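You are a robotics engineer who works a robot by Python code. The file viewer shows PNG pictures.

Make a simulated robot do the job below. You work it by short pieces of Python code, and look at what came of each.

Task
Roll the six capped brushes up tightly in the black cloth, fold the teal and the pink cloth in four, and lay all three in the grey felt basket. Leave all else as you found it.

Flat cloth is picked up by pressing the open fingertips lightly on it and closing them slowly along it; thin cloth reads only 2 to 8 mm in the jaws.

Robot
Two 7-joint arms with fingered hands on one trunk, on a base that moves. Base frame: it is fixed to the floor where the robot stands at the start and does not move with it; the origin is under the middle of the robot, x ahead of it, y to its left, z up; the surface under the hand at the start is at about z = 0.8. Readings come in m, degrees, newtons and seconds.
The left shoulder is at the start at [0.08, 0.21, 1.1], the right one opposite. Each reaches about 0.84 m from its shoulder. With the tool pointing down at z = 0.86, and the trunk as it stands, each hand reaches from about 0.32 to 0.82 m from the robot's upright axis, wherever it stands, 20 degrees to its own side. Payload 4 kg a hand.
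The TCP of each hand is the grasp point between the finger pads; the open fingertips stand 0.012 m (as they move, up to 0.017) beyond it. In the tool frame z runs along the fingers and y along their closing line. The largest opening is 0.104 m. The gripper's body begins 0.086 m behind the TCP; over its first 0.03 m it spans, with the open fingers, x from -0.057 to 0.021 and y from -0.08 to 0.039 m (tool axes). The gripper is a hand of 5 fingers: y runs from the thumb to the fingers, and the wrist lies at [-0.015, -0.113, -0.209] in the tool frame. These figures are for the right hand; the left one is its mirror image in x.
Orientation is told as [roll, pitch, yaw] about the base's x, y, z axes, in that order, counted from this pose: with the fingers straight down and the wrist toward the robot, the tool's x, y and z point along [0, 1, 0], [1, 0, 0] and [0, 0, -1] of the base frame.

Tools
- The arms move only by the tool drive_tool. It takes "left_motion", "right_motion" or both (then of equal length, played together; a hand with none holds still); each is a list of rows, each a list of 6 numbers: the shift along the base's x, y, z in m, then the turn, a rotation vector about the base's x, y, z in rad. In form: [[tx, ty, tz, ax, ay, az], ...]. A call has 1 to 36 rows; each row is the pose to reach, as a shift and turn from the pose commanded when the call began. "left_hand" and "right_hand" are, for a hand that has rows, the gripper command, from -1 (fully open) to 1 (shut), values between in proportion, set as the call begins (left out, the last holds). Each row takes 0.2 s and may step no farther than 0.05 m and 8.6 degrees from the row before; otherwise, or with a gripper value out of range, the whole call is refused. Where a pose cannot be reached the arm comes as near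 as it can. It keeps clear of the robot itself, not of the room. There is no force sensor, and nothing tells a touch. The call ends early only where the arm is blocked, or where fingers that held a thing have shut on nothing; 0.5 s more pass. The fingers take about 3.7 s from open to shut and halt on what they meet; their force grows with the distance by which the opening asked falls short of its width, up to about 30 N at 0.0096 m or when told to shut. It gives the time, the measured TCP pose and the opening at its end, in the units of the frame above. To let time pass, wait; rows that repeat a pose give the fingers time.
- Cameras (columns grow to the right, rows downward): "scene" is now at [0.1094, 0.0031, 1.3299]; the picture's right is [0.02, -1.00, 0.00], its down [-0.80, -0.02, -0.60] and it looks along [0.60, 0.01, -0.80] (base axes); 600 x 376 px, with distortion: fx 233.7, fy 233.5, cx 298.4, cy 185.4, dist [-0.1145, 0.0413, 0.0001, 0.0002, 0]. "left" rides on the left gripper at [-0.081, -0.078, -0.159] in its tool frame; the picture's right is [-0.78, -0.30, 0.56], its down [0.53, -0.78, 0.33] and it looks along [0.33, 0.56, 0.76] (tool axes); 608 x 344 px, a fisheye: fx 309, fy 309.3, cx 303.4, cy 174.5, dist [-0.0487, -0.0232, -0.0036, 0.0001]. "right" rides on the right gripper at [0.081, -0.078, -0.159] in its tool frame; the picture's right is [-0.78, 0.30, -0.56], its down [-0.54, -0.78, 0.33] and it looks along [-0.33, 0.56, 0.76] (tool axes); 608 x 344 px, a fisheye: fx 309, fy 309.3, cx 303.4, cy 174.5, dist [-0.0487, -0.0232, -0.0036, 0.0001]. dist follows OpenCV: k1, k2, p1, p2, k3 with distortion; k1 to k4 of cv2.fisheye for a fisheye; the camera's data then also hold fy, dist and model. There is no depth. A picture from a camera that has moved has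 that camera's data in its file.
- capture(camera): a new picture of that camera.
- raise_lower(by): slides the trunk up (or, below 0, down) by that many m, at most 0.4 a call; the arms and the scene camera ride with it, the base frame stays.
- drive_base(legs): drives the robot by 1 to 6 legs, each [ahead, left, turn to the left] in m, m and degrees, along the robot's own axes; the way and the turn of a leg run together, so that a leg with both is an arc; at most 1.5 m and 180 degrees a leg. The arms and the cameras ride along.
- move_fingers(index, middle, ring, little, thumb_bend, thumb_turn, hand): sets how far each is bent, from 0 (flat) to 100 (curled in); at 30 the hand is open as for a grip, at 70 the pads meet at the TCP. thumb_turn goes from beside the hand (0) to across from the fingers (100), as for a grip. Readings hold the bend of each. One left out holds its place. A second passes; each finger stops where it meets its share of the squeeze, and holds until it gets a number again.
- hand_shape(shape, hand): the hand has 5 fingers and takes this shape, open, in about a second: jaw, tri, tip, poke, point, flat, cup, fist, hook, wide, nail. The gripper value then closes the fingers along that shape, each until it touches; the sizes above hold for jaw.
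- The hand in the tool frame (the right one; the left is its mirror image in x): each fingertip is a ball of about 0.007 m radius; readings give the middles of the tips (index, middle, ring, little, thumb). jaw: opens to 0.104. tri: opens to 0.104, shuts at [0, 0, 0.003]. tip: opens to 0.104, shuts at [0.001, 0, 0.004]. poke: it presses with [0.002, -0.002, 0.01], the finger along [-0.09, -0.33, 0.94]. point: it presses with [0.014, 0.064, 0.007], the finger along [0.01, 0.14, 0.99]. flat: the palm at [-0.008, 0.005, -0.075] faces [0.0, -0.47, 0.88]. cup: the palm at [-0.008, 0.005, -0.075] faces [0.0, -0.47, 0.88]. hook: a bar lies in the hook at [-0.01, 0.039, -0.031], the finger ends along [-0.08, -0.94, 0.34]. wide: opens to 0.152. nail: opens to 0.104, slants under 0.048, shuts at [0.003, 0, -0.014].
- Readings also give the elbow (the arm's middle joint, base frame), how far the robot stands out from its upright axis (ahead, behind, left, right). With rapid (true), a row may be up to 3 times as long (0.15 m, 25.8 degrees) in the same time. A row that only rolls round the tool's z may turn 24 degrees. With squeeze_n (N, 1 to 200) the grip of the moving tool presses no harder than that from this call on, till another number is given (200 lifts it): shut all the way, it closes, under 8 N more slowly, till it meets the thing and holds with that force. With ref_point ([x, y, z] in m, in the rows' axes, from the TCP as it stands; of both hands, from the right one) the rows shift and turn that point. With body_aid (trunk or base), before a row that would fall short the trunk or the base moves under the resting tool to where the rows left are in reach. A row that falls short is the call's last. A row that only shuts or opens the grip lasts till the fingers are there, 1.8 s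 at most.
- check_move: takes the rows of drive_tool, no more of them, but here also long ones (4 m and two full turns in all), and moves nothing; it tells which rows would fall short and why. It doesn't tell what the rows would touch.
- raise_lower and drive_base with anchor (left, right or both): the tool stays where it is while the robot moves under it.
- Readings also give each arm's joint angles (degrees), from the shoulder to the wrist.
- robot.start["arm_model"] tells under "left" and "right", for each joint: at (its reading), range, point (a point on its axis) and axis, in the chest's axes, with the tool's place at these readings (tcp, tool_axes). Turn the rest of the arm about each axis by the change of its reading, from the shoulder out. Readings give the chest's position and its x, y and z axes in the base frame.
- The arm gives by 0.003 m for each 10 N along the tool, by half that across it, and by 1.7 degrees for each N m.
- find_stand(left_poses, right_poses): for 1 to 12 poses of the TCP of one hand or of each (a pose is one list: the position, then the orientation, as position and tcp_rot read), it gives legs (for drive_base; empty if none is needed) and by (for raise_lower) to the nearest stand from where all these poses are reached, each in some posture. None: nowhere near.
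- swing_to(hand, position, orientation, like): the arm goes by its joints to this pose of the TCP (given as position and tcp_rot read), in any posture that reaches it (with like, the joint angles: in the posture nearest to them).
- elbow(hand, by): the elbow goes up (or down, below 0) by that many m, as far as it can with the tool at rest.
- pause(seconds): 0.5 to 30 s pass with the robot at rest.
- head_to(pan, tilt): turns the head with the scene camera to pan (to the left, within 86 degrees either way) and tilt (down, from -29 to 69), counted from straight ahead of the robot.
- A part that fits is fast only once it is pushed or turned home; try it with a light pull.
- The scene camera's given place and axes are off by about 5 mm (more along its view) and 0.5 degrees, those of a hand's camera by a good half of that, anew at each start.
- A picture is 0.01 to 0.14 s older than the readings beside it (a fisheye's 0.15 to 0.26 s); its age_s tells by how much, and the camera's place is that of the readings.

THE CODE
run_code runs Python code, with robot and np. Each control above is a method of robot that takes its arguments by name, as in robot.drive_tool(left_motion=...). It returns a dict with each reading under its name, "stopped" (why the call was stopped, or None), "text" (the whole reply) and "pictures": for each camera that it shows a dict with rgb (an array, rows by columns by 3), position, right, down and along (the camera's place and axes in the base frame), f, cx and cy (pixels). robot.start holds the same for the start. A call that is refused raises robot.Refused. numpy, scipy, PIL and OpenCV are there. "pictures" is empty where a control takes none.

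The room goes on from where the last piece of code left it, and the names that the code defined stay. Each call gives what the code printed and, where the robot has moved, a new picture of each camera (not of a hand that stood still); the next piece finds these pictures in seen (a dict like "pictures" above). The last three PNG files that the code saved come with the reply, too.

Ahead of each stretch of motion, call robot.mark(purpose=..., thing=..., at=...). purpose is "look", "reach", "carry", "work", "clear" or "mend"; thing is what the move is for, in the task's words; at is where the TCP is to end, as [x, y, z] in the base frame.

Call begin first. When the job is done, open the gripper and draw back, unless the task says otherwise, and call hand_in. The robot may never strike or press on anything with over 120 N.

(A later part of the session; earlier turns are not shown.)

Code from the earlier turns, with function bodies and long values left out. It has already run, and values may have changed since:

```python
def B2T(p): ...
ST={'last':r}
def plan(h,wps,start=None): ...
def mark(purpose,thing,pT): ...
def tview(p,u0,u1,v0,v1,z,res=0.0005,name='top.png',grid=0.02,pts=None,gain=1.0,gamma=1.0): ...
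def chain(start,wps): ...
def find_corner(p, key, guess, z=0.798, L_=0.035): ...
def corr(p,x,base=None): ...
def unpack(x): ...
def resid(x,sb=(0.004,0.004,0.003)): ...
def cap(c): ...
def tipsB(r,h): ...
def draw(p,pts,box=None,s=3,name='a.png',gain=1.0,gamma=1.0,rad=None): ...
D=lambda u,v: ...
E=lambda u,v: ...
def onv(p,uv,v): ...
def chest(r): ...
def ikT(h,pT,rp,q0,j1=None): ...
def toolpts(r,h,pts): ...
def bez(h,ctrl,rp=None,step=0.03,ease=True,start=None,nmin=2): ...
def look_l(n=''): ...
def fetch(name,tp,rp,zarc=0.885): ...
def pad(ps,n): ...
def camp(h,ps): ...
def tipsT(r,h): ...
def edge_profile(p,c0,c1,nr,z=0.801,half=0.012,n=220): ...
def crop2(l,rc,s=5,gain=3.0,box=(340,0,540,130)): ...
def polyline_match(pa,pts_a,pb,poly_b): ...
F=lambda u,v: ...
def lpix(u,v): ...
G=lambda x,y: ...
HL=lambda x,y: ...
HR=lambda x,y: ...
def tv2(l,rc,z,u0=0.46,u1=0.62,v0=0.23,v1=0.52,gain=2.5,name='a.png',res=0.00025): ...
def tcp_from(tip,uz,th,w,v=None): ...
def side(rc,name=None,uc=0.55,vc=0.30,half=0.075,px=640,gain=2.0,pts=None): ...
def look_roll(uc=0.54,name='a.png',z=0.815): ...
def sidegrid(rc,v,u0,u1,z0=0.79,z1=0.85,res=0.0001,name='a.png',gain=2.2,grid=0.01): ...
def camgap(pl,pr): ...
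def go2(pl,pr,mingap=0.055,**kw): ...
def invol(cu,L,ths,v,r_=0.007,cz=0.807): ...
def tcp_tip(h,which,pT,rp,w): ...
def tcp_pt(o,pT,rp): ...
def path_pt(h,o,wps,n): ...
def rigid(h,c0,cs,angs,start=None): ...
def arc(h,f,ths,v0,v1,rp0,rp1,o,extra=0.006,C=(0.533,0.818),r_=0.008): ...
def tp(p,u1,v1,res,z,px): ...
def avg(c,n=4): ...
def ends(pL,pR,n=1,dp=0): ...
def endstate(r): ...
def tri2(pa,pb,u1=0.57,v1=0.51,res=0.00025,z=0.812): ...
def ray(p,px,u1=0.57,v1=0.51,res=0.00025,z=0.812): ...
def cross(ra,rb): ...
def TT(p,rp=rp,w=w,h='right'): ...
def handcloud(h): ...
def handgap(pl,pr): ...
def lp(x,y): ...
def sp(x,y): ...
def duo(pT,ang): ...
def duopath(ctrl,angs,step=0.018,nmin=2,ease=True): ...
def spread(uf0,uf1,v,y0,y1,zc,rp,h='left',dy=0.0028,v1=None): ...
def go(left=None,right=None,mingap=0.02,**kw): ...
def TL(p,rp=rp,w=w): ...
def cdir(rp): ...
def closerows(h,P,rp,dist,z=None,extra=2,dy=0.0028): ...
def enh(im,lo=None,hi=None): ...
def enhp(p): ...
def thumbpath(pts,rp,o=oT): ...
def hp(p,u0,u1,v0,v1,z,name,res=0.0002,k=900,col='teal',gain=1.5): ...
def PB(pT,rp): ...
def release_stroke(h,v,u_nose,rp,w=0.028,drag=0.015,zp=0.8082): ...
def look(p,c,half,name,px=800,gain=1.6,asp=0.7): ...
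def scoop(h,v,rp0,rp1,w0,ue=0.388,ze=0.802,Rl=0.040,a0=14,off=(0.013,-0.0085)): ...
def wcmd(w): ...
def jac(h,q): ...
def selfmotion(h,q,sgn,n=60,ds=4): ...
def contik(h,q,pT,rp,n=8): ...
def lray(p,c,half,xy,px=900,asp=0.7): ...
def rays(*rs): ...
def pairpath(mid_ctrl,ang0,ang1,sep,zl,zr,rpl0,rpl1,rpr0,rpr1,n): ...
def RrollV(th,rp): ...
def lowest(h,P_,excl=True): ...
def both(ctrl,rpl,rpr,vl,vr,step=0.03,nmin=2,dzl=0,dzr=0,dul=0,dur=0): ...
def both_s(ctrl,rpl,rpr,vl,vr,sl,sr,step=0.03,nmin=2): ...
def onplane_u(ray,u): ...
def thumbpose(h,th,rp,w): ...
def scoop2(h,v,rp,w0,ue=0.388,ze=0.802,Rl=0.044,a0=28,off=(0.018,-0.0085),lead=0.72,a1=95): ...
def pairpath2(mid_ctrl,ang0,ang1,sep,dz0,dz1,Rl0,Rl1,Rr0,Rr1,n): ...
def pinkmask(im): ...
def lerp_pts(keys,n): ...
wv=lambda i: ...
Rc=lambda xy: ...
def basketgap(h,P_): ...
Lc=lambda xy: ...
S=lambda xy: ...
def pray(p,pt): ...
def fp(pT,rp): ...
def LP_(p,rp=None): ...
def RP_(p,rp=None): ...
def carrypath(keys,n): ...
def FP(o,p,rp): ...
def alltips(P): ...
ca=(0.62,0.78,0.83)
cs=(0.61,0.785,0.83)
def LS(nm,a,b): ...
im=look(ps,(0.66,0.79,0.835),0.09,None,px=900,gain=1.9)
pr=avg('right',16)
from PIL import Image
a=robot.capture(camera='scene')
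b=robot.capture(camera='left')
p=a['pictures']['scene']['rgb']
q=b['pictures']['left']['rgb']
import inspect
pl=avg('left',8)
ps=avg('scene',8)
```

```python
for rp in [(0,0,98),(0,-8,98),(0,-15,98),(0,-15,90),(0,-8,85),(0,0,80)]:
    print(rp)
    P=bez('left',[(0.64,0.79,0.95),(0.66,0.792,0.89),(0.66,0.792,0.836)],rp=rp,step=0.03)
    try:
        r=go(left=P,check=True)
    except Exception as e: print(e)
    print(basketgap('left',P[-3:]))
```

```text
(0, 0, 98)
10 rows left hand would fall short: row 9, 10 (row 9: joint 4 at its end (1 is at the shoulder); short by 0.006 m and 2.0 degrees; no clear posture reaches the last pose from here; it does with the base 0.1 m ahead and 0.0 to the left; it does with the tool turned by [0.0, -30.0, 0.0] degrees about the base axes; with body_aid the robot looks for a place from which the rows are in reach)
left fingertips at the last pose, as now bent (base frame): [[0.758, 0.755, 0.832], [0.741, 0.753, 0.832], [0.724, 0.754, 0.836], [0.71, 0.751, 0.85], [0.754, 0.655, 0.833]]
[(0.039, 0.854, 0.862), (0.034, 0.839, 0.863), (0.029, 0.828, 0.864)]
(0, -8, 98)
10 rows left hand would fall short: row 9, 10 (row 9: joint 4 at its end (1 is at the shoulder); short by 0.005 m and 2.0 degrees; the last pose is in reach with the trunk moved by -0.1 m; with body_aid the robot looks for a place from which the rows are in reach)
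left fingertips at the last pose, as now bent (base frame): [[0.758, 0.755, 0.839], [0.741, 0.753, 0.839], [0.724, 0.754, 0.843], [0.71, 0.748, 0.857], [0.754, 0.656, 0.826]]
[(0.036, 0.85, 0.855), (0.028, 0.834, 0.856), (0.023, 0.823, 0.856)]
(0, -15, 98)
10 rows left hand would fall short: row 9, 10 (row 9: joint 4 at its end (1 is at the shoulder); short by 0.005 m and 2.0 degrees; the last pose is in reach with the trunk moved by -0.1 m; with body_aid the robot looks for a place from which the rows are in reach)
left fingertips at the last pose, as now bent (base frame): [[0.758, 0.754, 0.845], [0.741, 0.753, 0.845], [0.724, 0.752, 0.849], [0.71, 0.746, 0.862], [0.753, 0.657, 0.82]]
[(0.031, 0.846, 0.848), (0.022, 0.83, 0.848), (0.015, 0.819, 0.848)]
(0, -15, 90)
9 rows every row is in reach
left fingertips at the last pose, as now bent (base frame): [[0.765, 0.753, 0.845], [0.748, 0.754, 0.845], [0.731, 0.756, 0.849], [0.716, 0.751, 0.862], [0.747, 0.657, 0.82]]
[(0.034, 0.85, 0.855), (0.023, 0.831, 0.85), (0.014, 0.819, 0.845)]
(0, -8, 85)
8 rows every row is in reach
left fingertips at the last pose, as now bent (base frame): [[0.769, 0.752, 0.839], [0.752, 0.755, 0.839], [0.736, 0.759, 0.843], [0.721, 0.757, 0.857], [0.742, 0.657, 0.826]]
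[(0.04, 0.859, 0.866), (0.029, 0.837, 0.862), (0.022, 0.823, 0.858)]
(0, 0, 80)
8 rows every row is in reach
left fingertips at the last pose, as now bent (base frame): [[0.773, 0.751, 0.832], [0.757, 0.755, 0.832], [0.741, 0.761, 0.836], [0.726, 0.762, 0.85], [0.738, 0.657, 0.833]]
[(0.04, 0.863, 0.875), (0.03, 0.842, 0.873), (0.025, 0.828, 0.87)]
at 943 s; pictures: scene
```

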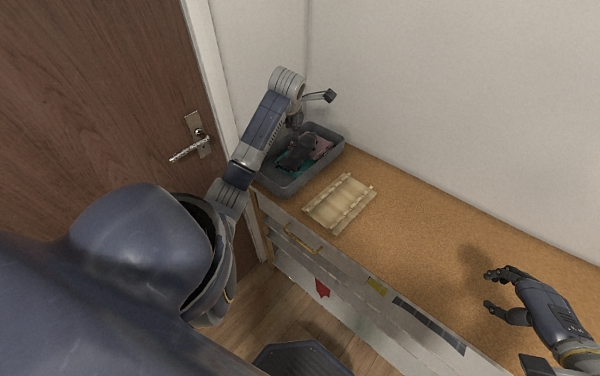

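```python
q=np.array(ST['last']['left_joint angles'])
for rp in [(-6,-4,96),(-10,-4,98),(-8,-2,95),(-12,-4,100)]:
    P=bez('left',[(0.64,0.785,0.96),(0.668,0.793,0.93),(0.668,0.793,0.838)],rp=rp,step=0.03)
    print(rp)
    r=go(left=P,check=True)
    print(basketgap('left',P[-2:]))
    try: print(contik('left',q,(0.668,0.793,0.838),rp))
    except Exception as e: print(e)
```

```text
(-6, -4, 96)
9 rows every row is in reach
left fingertips at the last pose, as now bent (base frame): [[0.768, 0.755, 0.838], [0.751, 0.754, 0.837], [0.734, 0.755, 0.839], [0.718, 0.752, 0.851], [0.76, 0.655, 0.832]]
[(0.033, 0.841, 0.86), (0.029, 0.828, 0.86)]
[ 15.8094  76.501  -32.9509   3.617   -9.4924 -71.8168  94.216 ]
(-10, -4, 98)
10 rows every row is in reach
left fingertips at the last pose, as now bent (base frame): [[0.767, 0.755, 0.839], [0.75, 0.754, 0.836], [0.732, 0.754, 0.837], [0.716, 0.75, 0.848], [0.762, 0.655, 0.832]]
[(0.032, 0.839, 0.859), (0.029, 0.828, 0.86)]
[ 18.9692  71.0695 -32.3344  15.1873 -11.2749 -75.256   97.3746]
(-8, -2, 95)
9 rows every row is in reach
left fingertips at the last pose, as now bent (base frame): [[0.769, 0.754, 0.837], [0.752, 0.754, 0.834], [0.735, 0.756, 0.836], [0.719, 0.753, 0.848], [0.759, 0.655, 0.833]]
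[(0.035, 0.842, 0.861), (0.03, 0.829, 0.862)]
[ 19.6089  72.0254 -32.0901  14.3516  -8.656  -74.3898  92.4306]
(-12, -4, 100)
10 rows every row is in reach
left fingertips at the last pose, as now bent (base frame): [[0.765, 0.755, 0.839], [0.748, 0.753, 0.835], [0.731, 0.753, 0.836], [0.714, 0.749, 0.846], [0.764, 0.655, 0.832]]
[(0.032, 0.839, 0.859), (0.028, 0.828, 0.859)]
[ 19.3536  69.8779 -31.9186  17.3255 -12.317  -75.9604 100.1324]
at 943 s; pictures: scene
```

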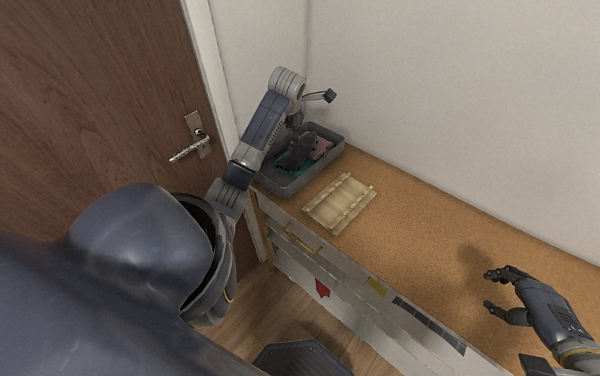

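```python
rpS=(-10,-3,96)
mark('reach','black roll (snug the slack far part)',(0.668,0.793,0.838))
P=bez('left',[(0.64,0.785,0.96),(0.668,0.793,0.93),(0.668,0.793,0.872)],rp=rpS,step=0.03)
r=go(left=P,lw=0.104,full=True,squeeze_n=8)
print(r['stands out'],r['left_joint angles'],tipsT(r,'left'))
pl=avg('left',6); ps=avg('scene',6)
tview(pl,0.48,0.78,0.68,0.90,0.828,res=0.0003,name='t1.png',gain=2.2,gamma=0.8)
look(ps,[0.62,0.78,0.825],0.15,'t2.png',px=1000,gain=2.0)
look(pl,[0.65,0.79,0.83],0.12,'t3.png',px=1000,gain=2.4,asp=0.8)
```

```text
t 945.4 stopped: None
  left T [0.6675 0.793  0.8726] rpy [-10.   -2.9  96. ] w 0.102 err mm [-0.5 -0.   0.6] q [22.3, 69.8, -31.4, 26.4, -10.4, -81.7, 91.6] elb [0.33 0.62 1.04]
    tips [[-0.0061, 0.0592, 0.003], [0.0113, 0.0588, 0.0038], [0.028, 0.0597, 0.0001], [0.0429, 0.057, -0.0185], [0.0004, -0.0589, 0.0019]] [30.0, 30.0, 30.0, 30.0, 30.0, 97.0]
[0.69, 0.27, 0.56, 0.34] [22.3, 69.8, -31.4, 26.4, -10.4, -81.7, 91.6] [[0.6678 0.8526 0.8737]
 [0.6509 0.8506 0.8699]
 [0.6338 0.8497 0.8707]
 [0.6164 0.8443 0.8862]
 [0.6736 0.7346 0.8677]]
at 945 s; pictures: scene, left, t1.png, t2.png, t3.png
```

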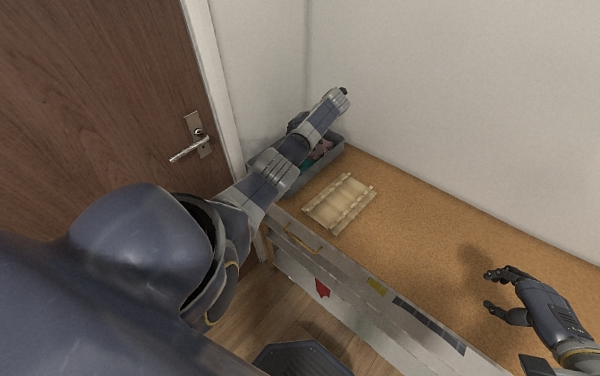

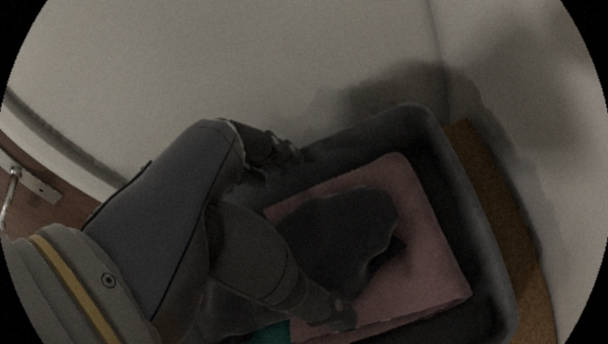

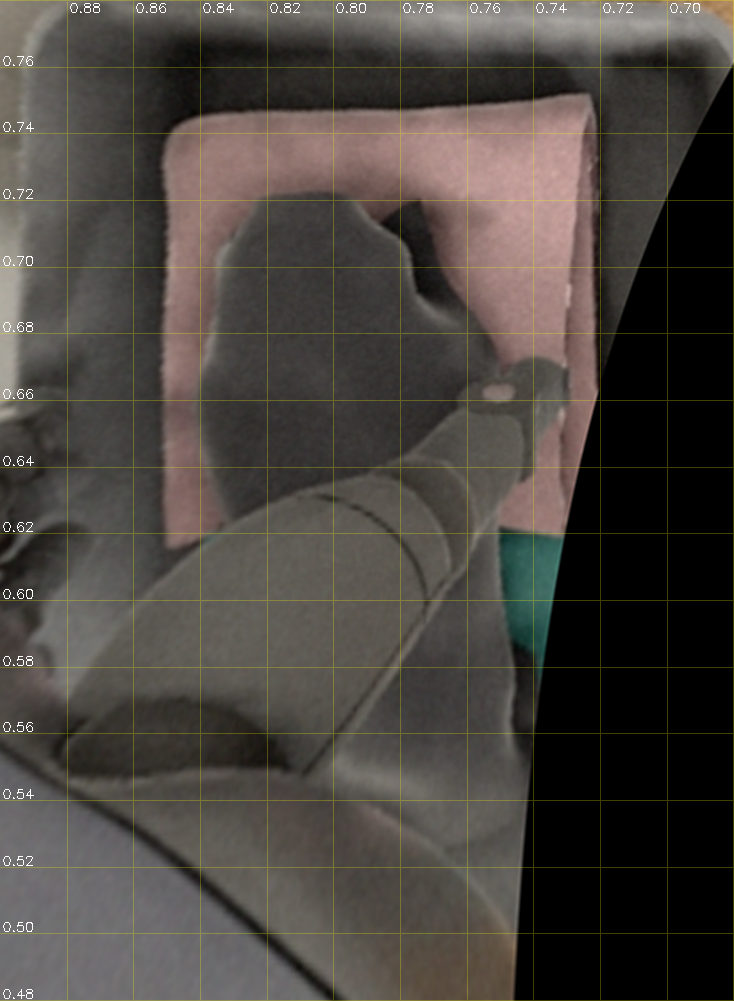

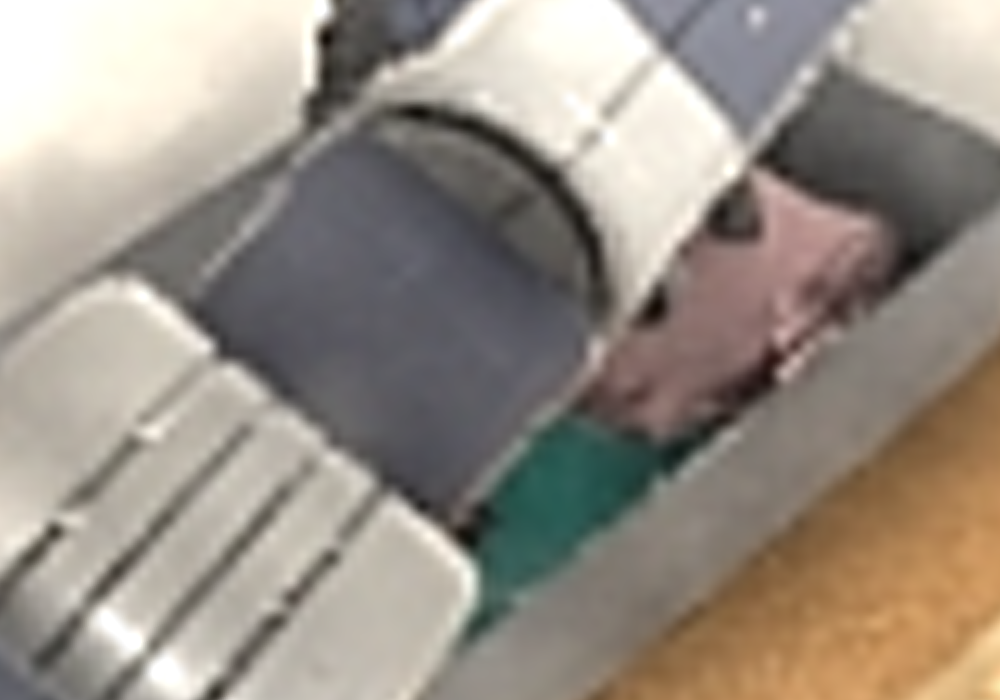

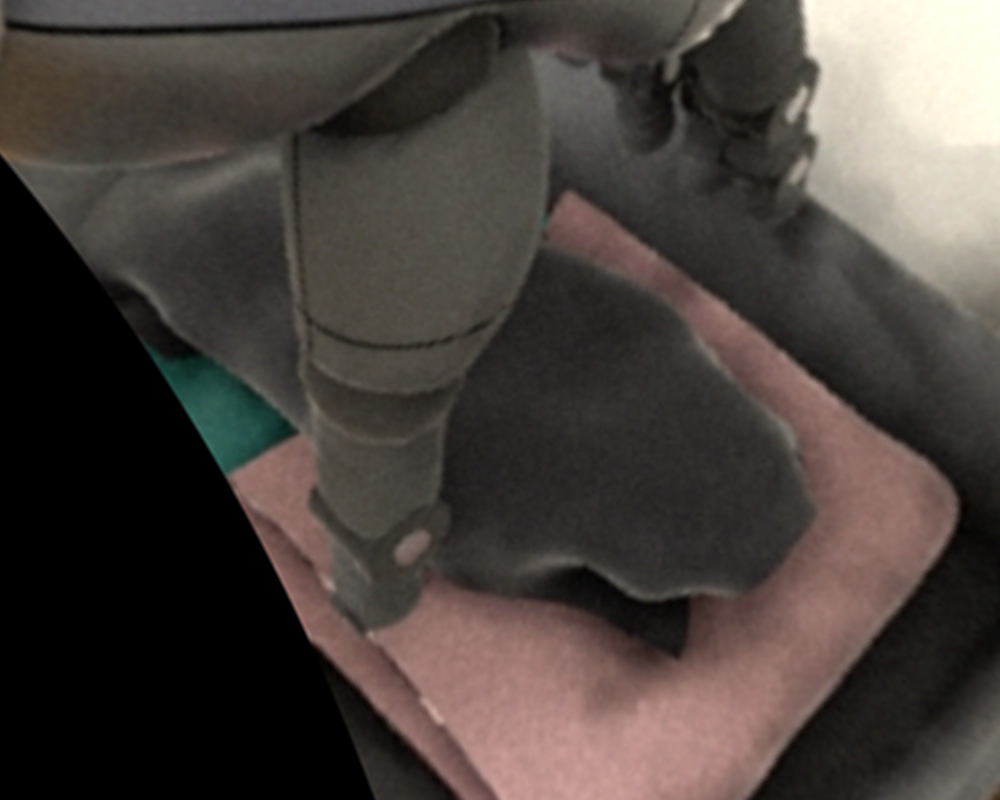

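```python
mark('work','black roll (snug the slack far part)',(0.665,0.792,0.837))
r=go(left=plan('left',[((0.666,0.793,0.852),rpS,1),((0.665,0.792,0.837),rpS,1)]))
r=go(left=plan('left',[((0.665,0.792,0.837),rpS,4)]),lw=0.066,full=True,squeeze_n=8)
print(r['stands out'],tipsT(r,'left'))
pl=avg('left',6)
tview(pl,0.56,0.78,0.68,0.90,0.828,res=0.0003,name='t1.png',gain=2.2,gamma=0.8)
look(pl,[0.66,0.79,0.83],0.10,'t3.png',px=1000,gain=2.6,asp=0.8)
```

```text
t 946.2 stopped: None
  left T [0.6646 0.792  0.8366] rpy [-9.9 -3.  95.9] w 0.102 err mm [-0.4  0.  -0.4] q [21.7, 67.4, -31.6, 23.8, -11.2, -77.7, 94.0] elb [0.33 0.62 1.03]
t 947.7 stopped: None
  left T [0.6649 0.792  0.8371] rpy [-9.9 -3.  95.8] w 0.0518 err mm [-0.1 -0.   0.1] q [21.7, 67.5, -31.6, 23.8, -11.2, -77.7, 94.0] elb [0.33 0.62 1.03]
    tips [[-0.0056, 0.0321, 0.0036], [0.011, 0.0361, 0.0036], [0.0281, 0.031, -0.0005], [0.0422, 0.0326, -0.0118], [0.0002, -0.031, 0.0027]] [51.0, 48.0, 52.0, 53.0, 50.0, 100.0]
[0.68, 0.27, 0.56, 0.34] [[0.6678 0.8246 0.8362]
 [0.6511 0.8271 0.8336]
 [0.6341 0.8202 0.8344]
 [0.6183 0.8197 0.8432]
 [0.6683 0.7613 0.8328]]
at 948 s; pictures: scene, left, t1.png, t3.png
```

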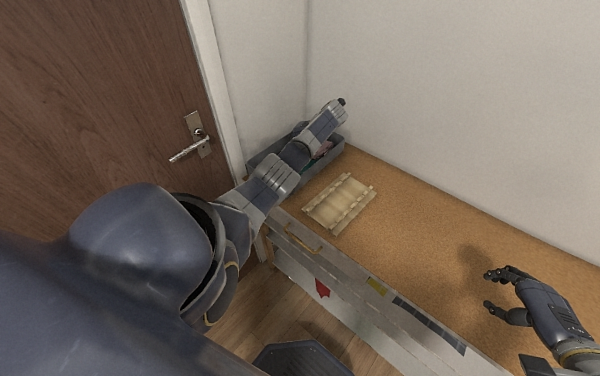

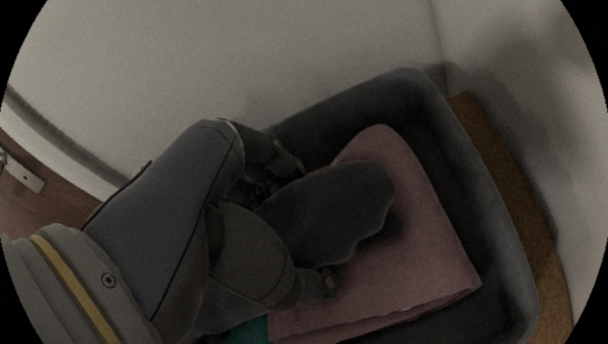

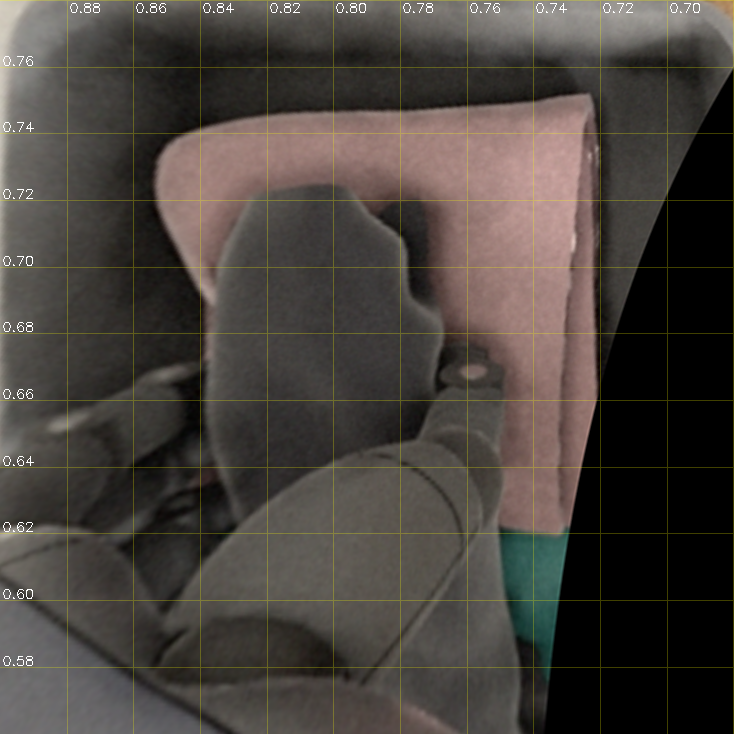

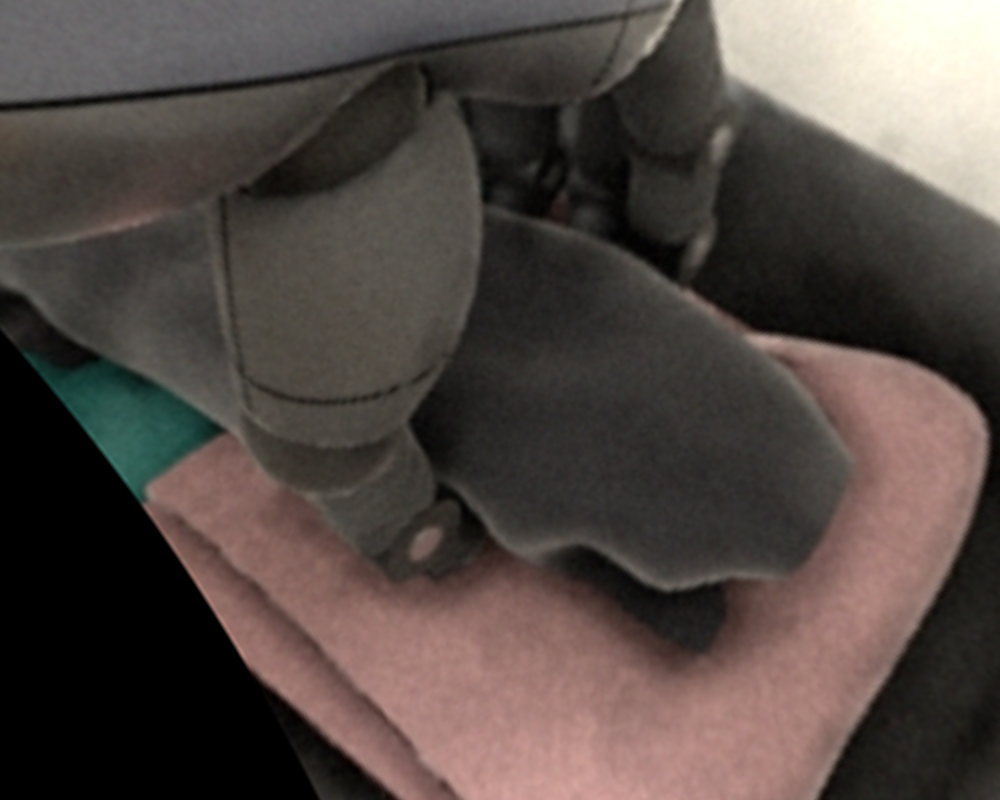

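```python
mark('clear','black roll',(0.66,0.795,0.88))
r=go(left=plan('left',[((0.665,0.794,0.8365),rpS,4),((0.665,0.796,0.8365),rpS,4)]),lw=0.104,full=True,squeeze_n=8)
pl=avg('left',6)
tview(pl,0.56,0.78,0.68,0.90,0.828,res=0.0003,name='t1.png',gain=2.2,gamma=0.8)
look(pl,[0.66,0.79,0.83],0.10,'t3.png',px=1000,gain=2.6,asp=0.8)
print(tipsT(r,'left'))
```

```text
t 949.5 stopped: None
  left T [0.6649 0.796  0.837 ] rpy [-9.9 -2.9 95.8] w 0.0973 err mm [-0.1 -0.   0.5] q [21.9, 67.8, -31.5, 22.9, -11.1, -77.1, 93.7] elb [0.33 0.62 1.03]
    tips [[-0.006, 0.0545, 0.0041], [0.011, 0.059, 0.0035], [0.0282, 0.0585, -0.0001], [0.0434, 0.0538, -0.0172], [0.0001, -0.0602, 0.0006]] [32.0, 30.0, 30.0, 34.0, 34.0, 97.0]
[[0.666  0.851  0.8368]
 [0.6487 0.8538 0.8347]
 [0.6313 0.8515 0.8352]
 [0.6141 0.8443 0.8492]
 [0.671  0.7362 0.8333]]
at 950 s; pictures: scene, left, t1.png, t3.png
```

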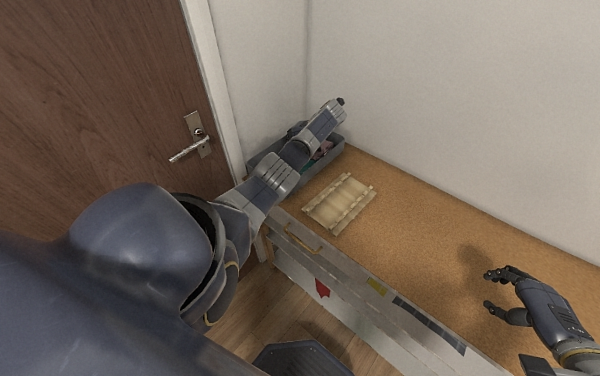

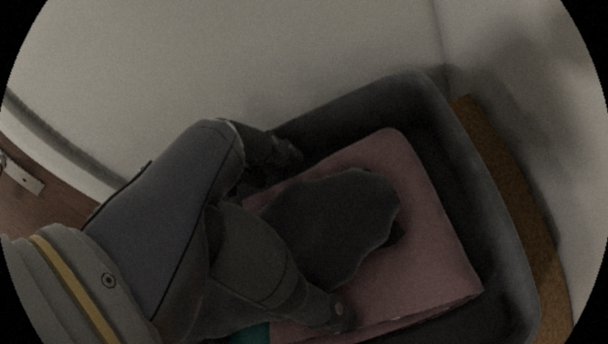

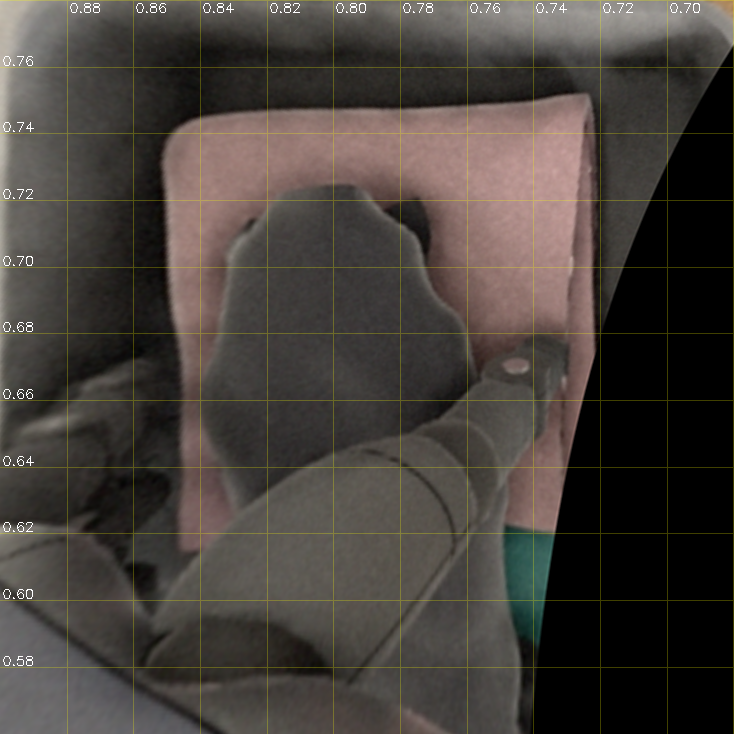

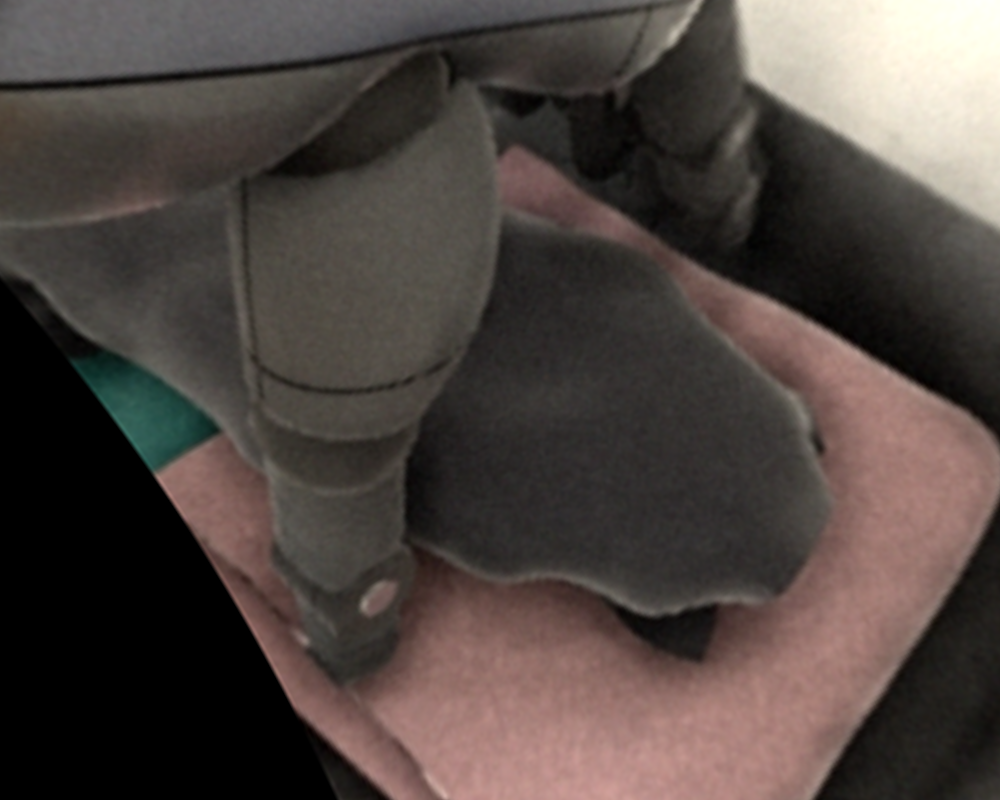

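```python
rpN=(-3,0,96)
mark('reach','black roll (snug the slack near end)',(0.555,0.775,0.826))
P=plan('left',[((0.665,0.796,0.862),rpS,1)])
P+=bez('left',[(0.66,0.795,0.895),(0.58,0.78,0.895),(0.555,0.776,0.875)],rp=rpN,step=0.03,start=P[-1])
go(left=P,check=True)
print(basketgap('left',P))
print(basketgap('left',plan('left',[((0.555,0.776,0.826),rpN,1)],start=P[-1])))
print(contik('left',np.array(r['left_joint angles']),(0.555,0.776,0.826),rpN))
```

```text
7 rows every row is in reach
left fingertips at the last pose, as now bent (base frame): [[0.654, 0.761, 0.873], [0.637, 0.761, 0.871], [0.62, 0.761, 0.874], [0.604, 0.756, 0.89], [0.646, 0.642, 0.874]]
[(0.042, 0.853, 0.864), (0.046, 0.865, 0.863), (0.047, 0.876, 0.86), (0.045, 0.88, 0.856), (0.04, 0.879, 0.852), (0.034, 0.874, 0.849), (0.029, 0.867, 0.847)]
[(0.014, 0.818, 0.847)]
[ 34.1036  49.454  -33.2411  59.2034 -12.117  -97.4694  84.3874]
at 950 s; pictures: scene
```

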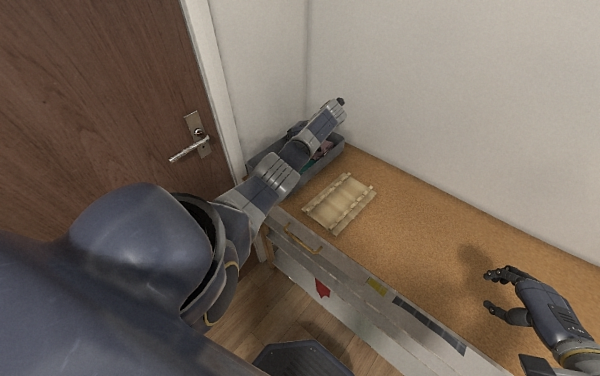

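```python
r=go(left=P,lw=0.098,full=True)
print(r['stands out'],tipsT(r,'left'))
pl=avg('left',8); ps=avg('scene',6)
tview(pl,0.48,0.78,0.68,0.90,0.822,res=0.0003,name='t1.png',gain=2.2,gamma=0.8)
look(ps,[0.60,0.78,0.825],0.13,'t2.png',px=1000,gain=2.0)
look(pl,[0.58,0.78,0.82],0.12,'t3.png',px=1100,gain=2.6,asp=0.8)
print(B2T(pl['position']))
```

```text
t 954.0 stopped: None
  left T [0.5547 0.7759 0.8752] rpy [-2.9 -0.1 95.8] w 0.0946 err mm [-0.3 -0.1  0.2] q [35.2, 53.4, -33.9, 63.8, -10.2, -104.3, 81.4] elb [0.26 0.65 0.97]
    tips [[-0.006, 0.0559, 0.0039], [0.011, 0.0562, 0.0025], [0.0279, 0.0564, 0.0], [0.0421, 0.0517, -0.016], [0.0001, -0.0576, 0.0017]] [33.0, 33.0, 32.0, 36.0, 34.0, 97.0]
[0.58, 0.27, 0.55, 0.34] [[0.5552 0.8322 0.8717]
 [0.5382 0.8307 0.8722]
 [0.5212 0.8292 0.8739]
 [0.5068 0.823  0.8891]
 [0.5605 0.7186 0.8734]]
[0.6345 0.7064 1.0352]
at 954 s; pictures: scene, left, t1.png, t2.png, t3.png
```

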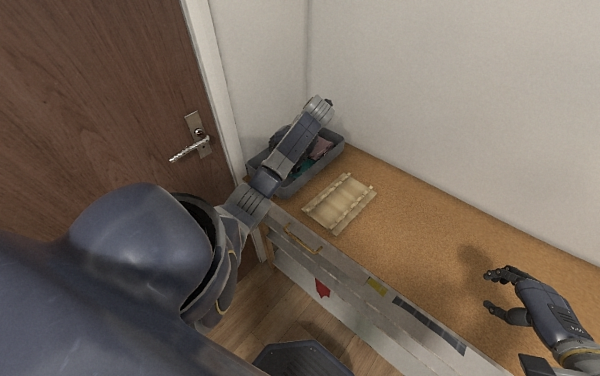

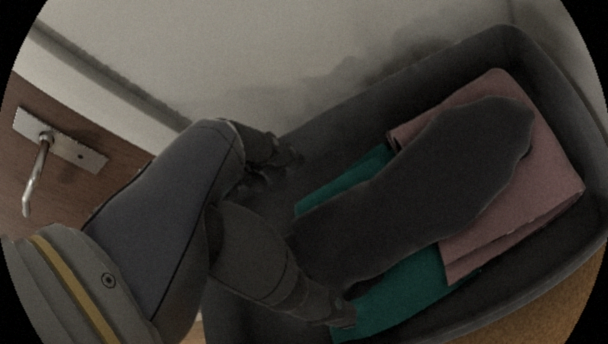

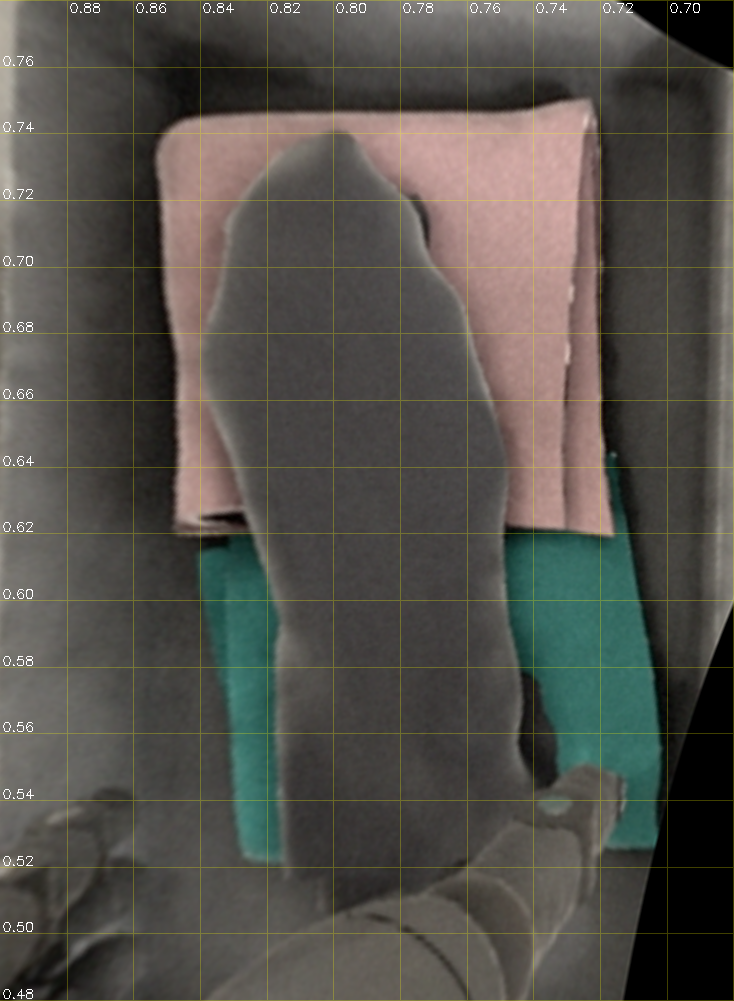

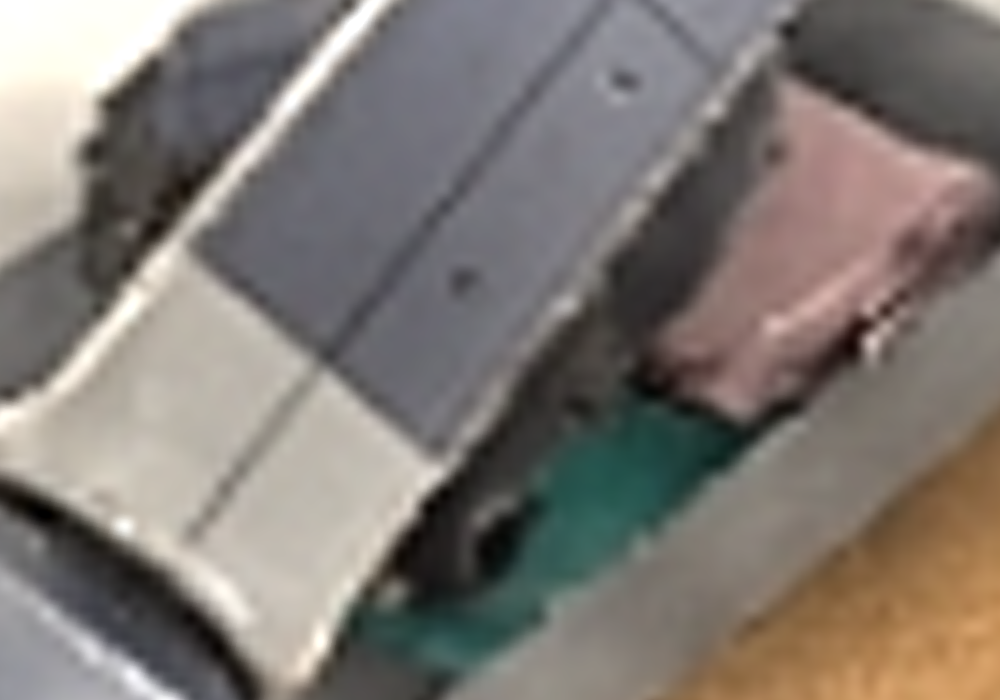

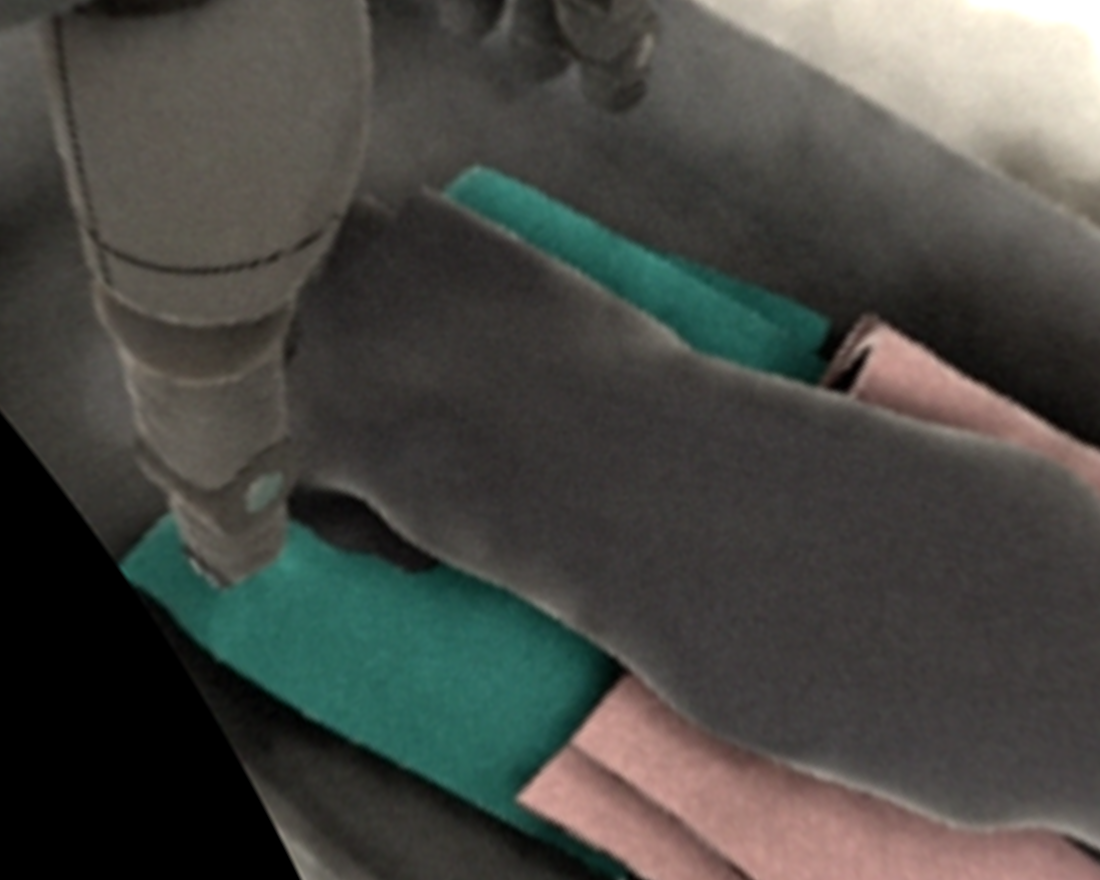

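```python
rpN=(-1,-3,89)
mark('work','black roll (snug the slack near end)',(0.554,0.776,0.8245))
r=go(left=plan('left',[((0.554,0.775,0.848),rpN,1),((0.554,0.775,0.832),rpN,1),((0.554,0.775,0.8245),rpN,1)]))
print(tipsT(r,'left'))
r=go(left=plan('left',[((0.554,0.777,0.8245),rpN,4)]),lw=0.066,full=True,squeeze_n=8)
print(r['stands out'],tipsT(r,'left'))
pl=avg('left',8); ps=avg('scene',6)
tview(pl,0.48,0.78,0.68,0.90,0.822,res=0.0003,name='t1.png',gain=2.2,gamma=0.8)
look(ps,[0.56,0.78,0.825],0.10,'t2.png',px=1000,gain=2.2)
look(pl,[0.57,0.78,0.82],0.11,'t3.png',px=1100,gain=2.6,asp=0.8)
```

```text
t 955.1 stopped: None
  left T [0.5535 0.7747 0.8242] rpy [-0.8 -2.9 89.2] w 0.0946 err mm [-0.5 -0.3 -0.3] q [36.9, 48.1, -39.0, 62.9, -11.5, -96.4, 80.1] elb [0.24 0.65 0.95]
[[0.5603 0.8306 0.8232]
 [0.5433 0.8311 0.8244]
 [0.5264 0.8314 0.8267]
 [0.5119 0.8261 0.8422]
 [0.5526 0.7172 0.8196]]
t 955.8 stopped: None
  left T [0.5535 0.7773 0.8246] rpy [-0.8 -2.9 89.2] w 0.069 err mm [-0.5  0.3  0.1] q [37.1, 48.2, -38.9, 62.7, -11.5, -96.1, 79.8] elb [0.24 0.65 0.95]
    tips [[-0.0055, 0.0424, 0.0042], [0.0112, 0.0428, 0.003], [0.0265, 0.0412, 0.0005], [0.0429, 0.0414, -0.0136], [0.0006, -0.0419, 0.0033]] [43.0, 43.0, 44.0, 45.0, 45.0, 99.0]
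[0.58, 0.27, 0.55, 0.34] [[0.5596 0.8197 0.8226]
 [0.5429 0.8203 0.8236]
 [0.5276 0.8188 0.8258]
 [0.511  0.8186 0.8397]
 [0.5523 0.7356 0.8192]]
at 956 s; pictures: scene, left, t1.png, t2.png, t3.png
```

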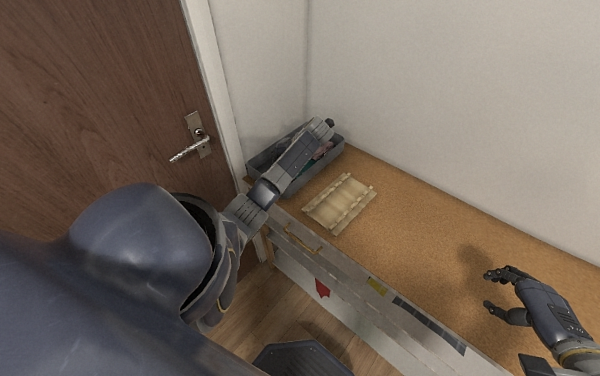

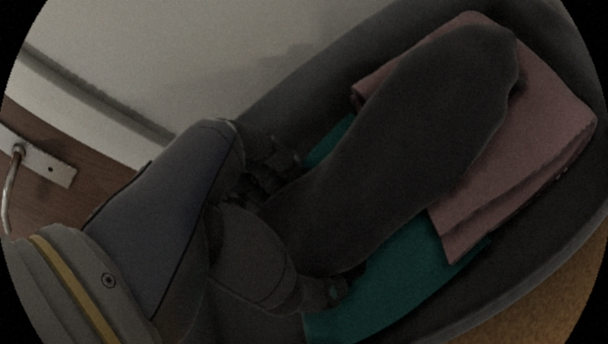

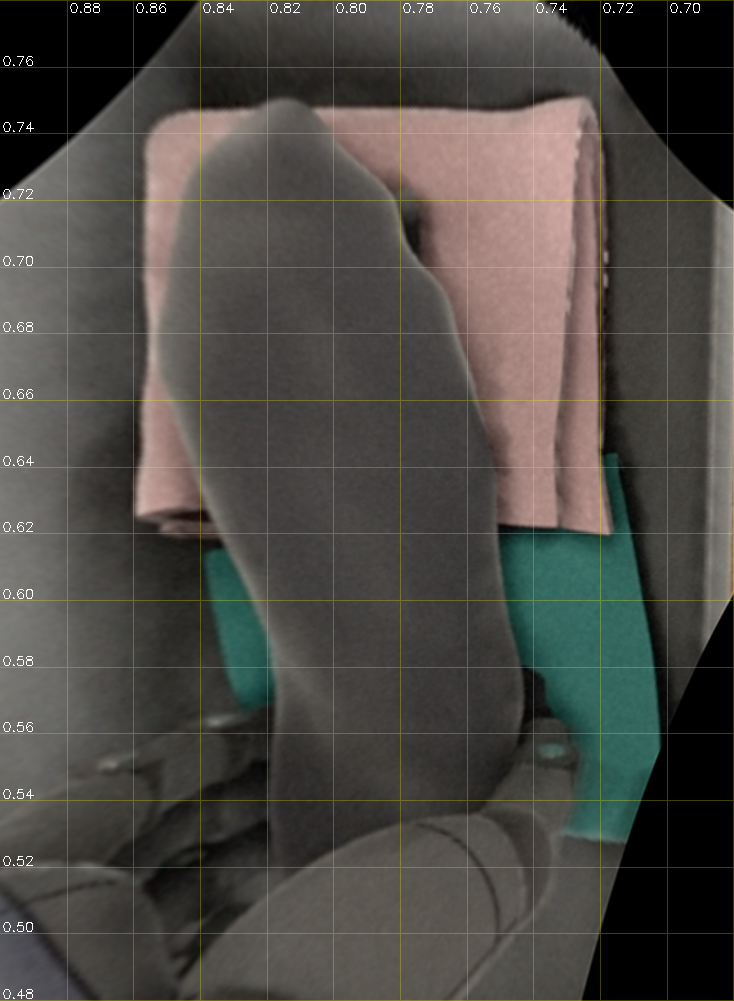

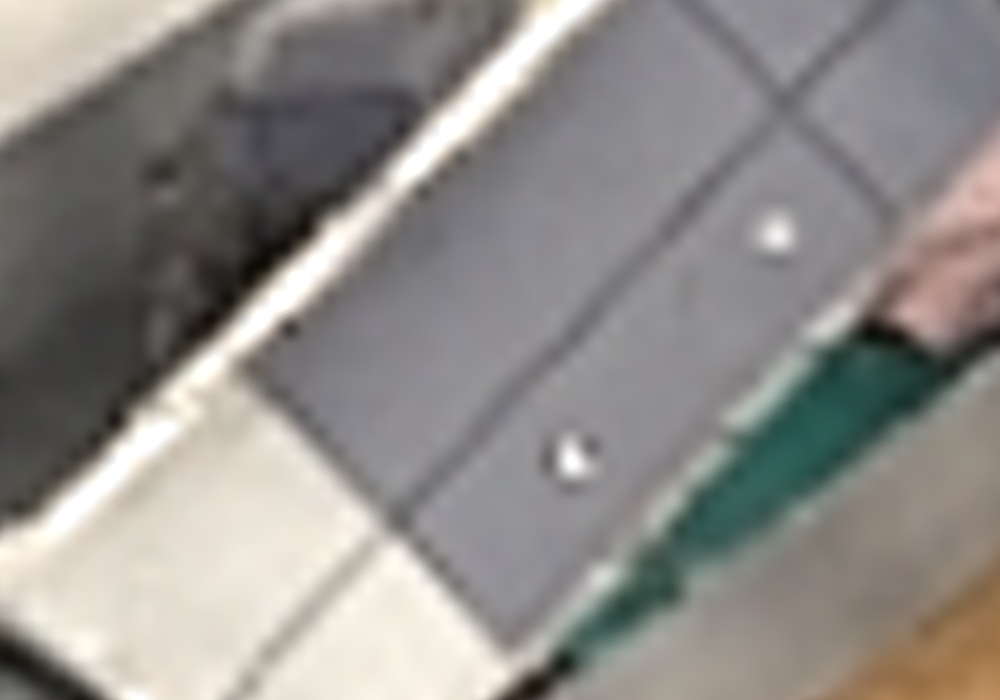

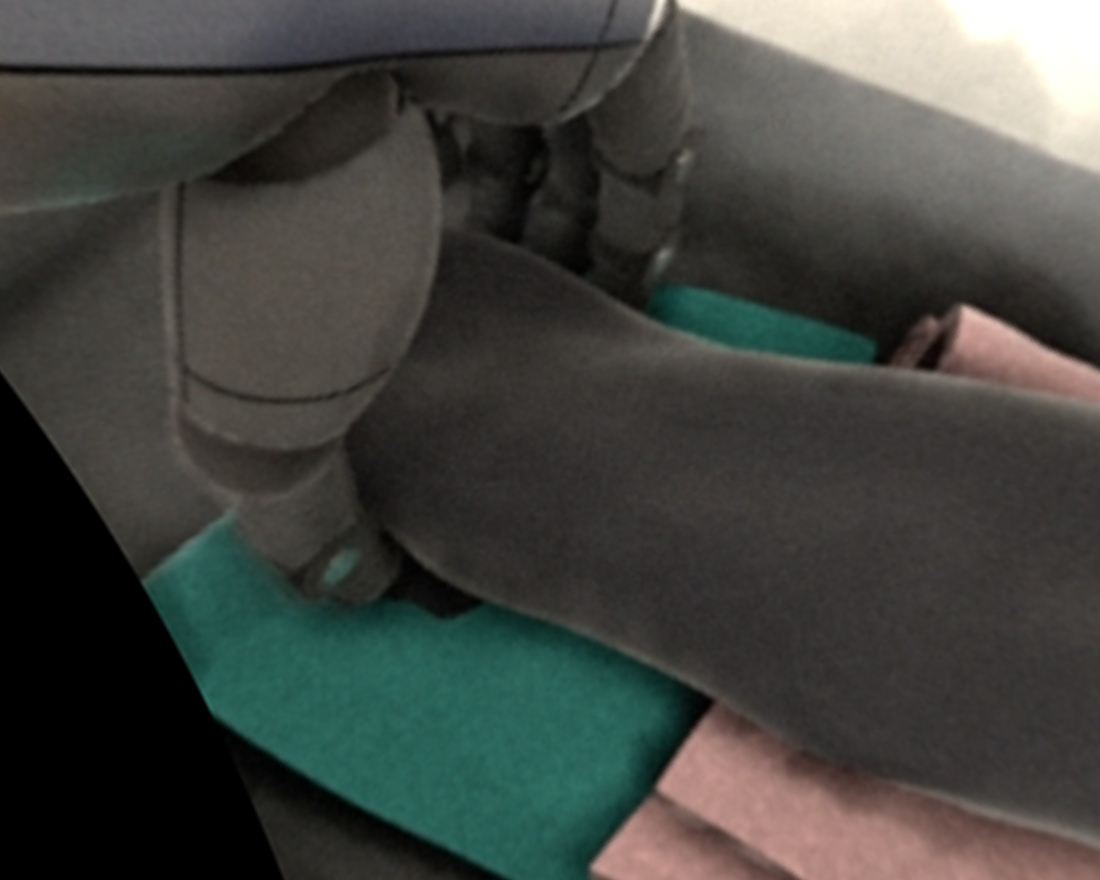

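```python
rpN=(-1,-1,89)
r=go(left=plan('left',[((0.554,0.777,0.826),rpN,1),((0.554,0.778,0.826),rpN,3)]),lw=0.046,full=True,squeeze_n=8)
print(r['stands out'],tipsT(r,'left'))
pl=avg('left',8)
tview(pl,0.48,0.78,0.68,0.90,0.822,res=0.0003,name='t1.png',gain=2.2,gamma=0.8)
look(pl,[0.57,0.78,0.82],0.11,'t3.png',px=1100,gain=2.6,asp=0.8)
```

```text
t 957.0 stopped: None
  left T [0.554  0.7783 0.8266] rpy [-0.8 -1.3 89.2] w 0.0487 err mm [0.  0.3 0.6] q [37.2, 48.9, -37.8, 62.2, -10.0, -96.2, 78.8] elb [0.24 0.65 0.95]
    tips [[-0.006, 0.0313, 0.0036], [0.0113, 0.0301, 0.0047], [0.0272, 0.0301, 0.0006], [0.0437, 0.0306, -0.0119], [0.0, -0.0333, 0.0035]] [52.0, 52.0, 52.0, 53.0, 51.0, 100.0]
[0.58, 0.27, 0.54, 0.34] [[0.5605 0.8096 0.8238]
 [0.5432 0.8087 0.8224]
 [0.5273 0.8088 0.8263]
 [0.5106 0.8093 0.8386]
 [0.5536 0.7451 0.8223]]
at 958 s; pictures: scene, left, t1.png, t3.png
```

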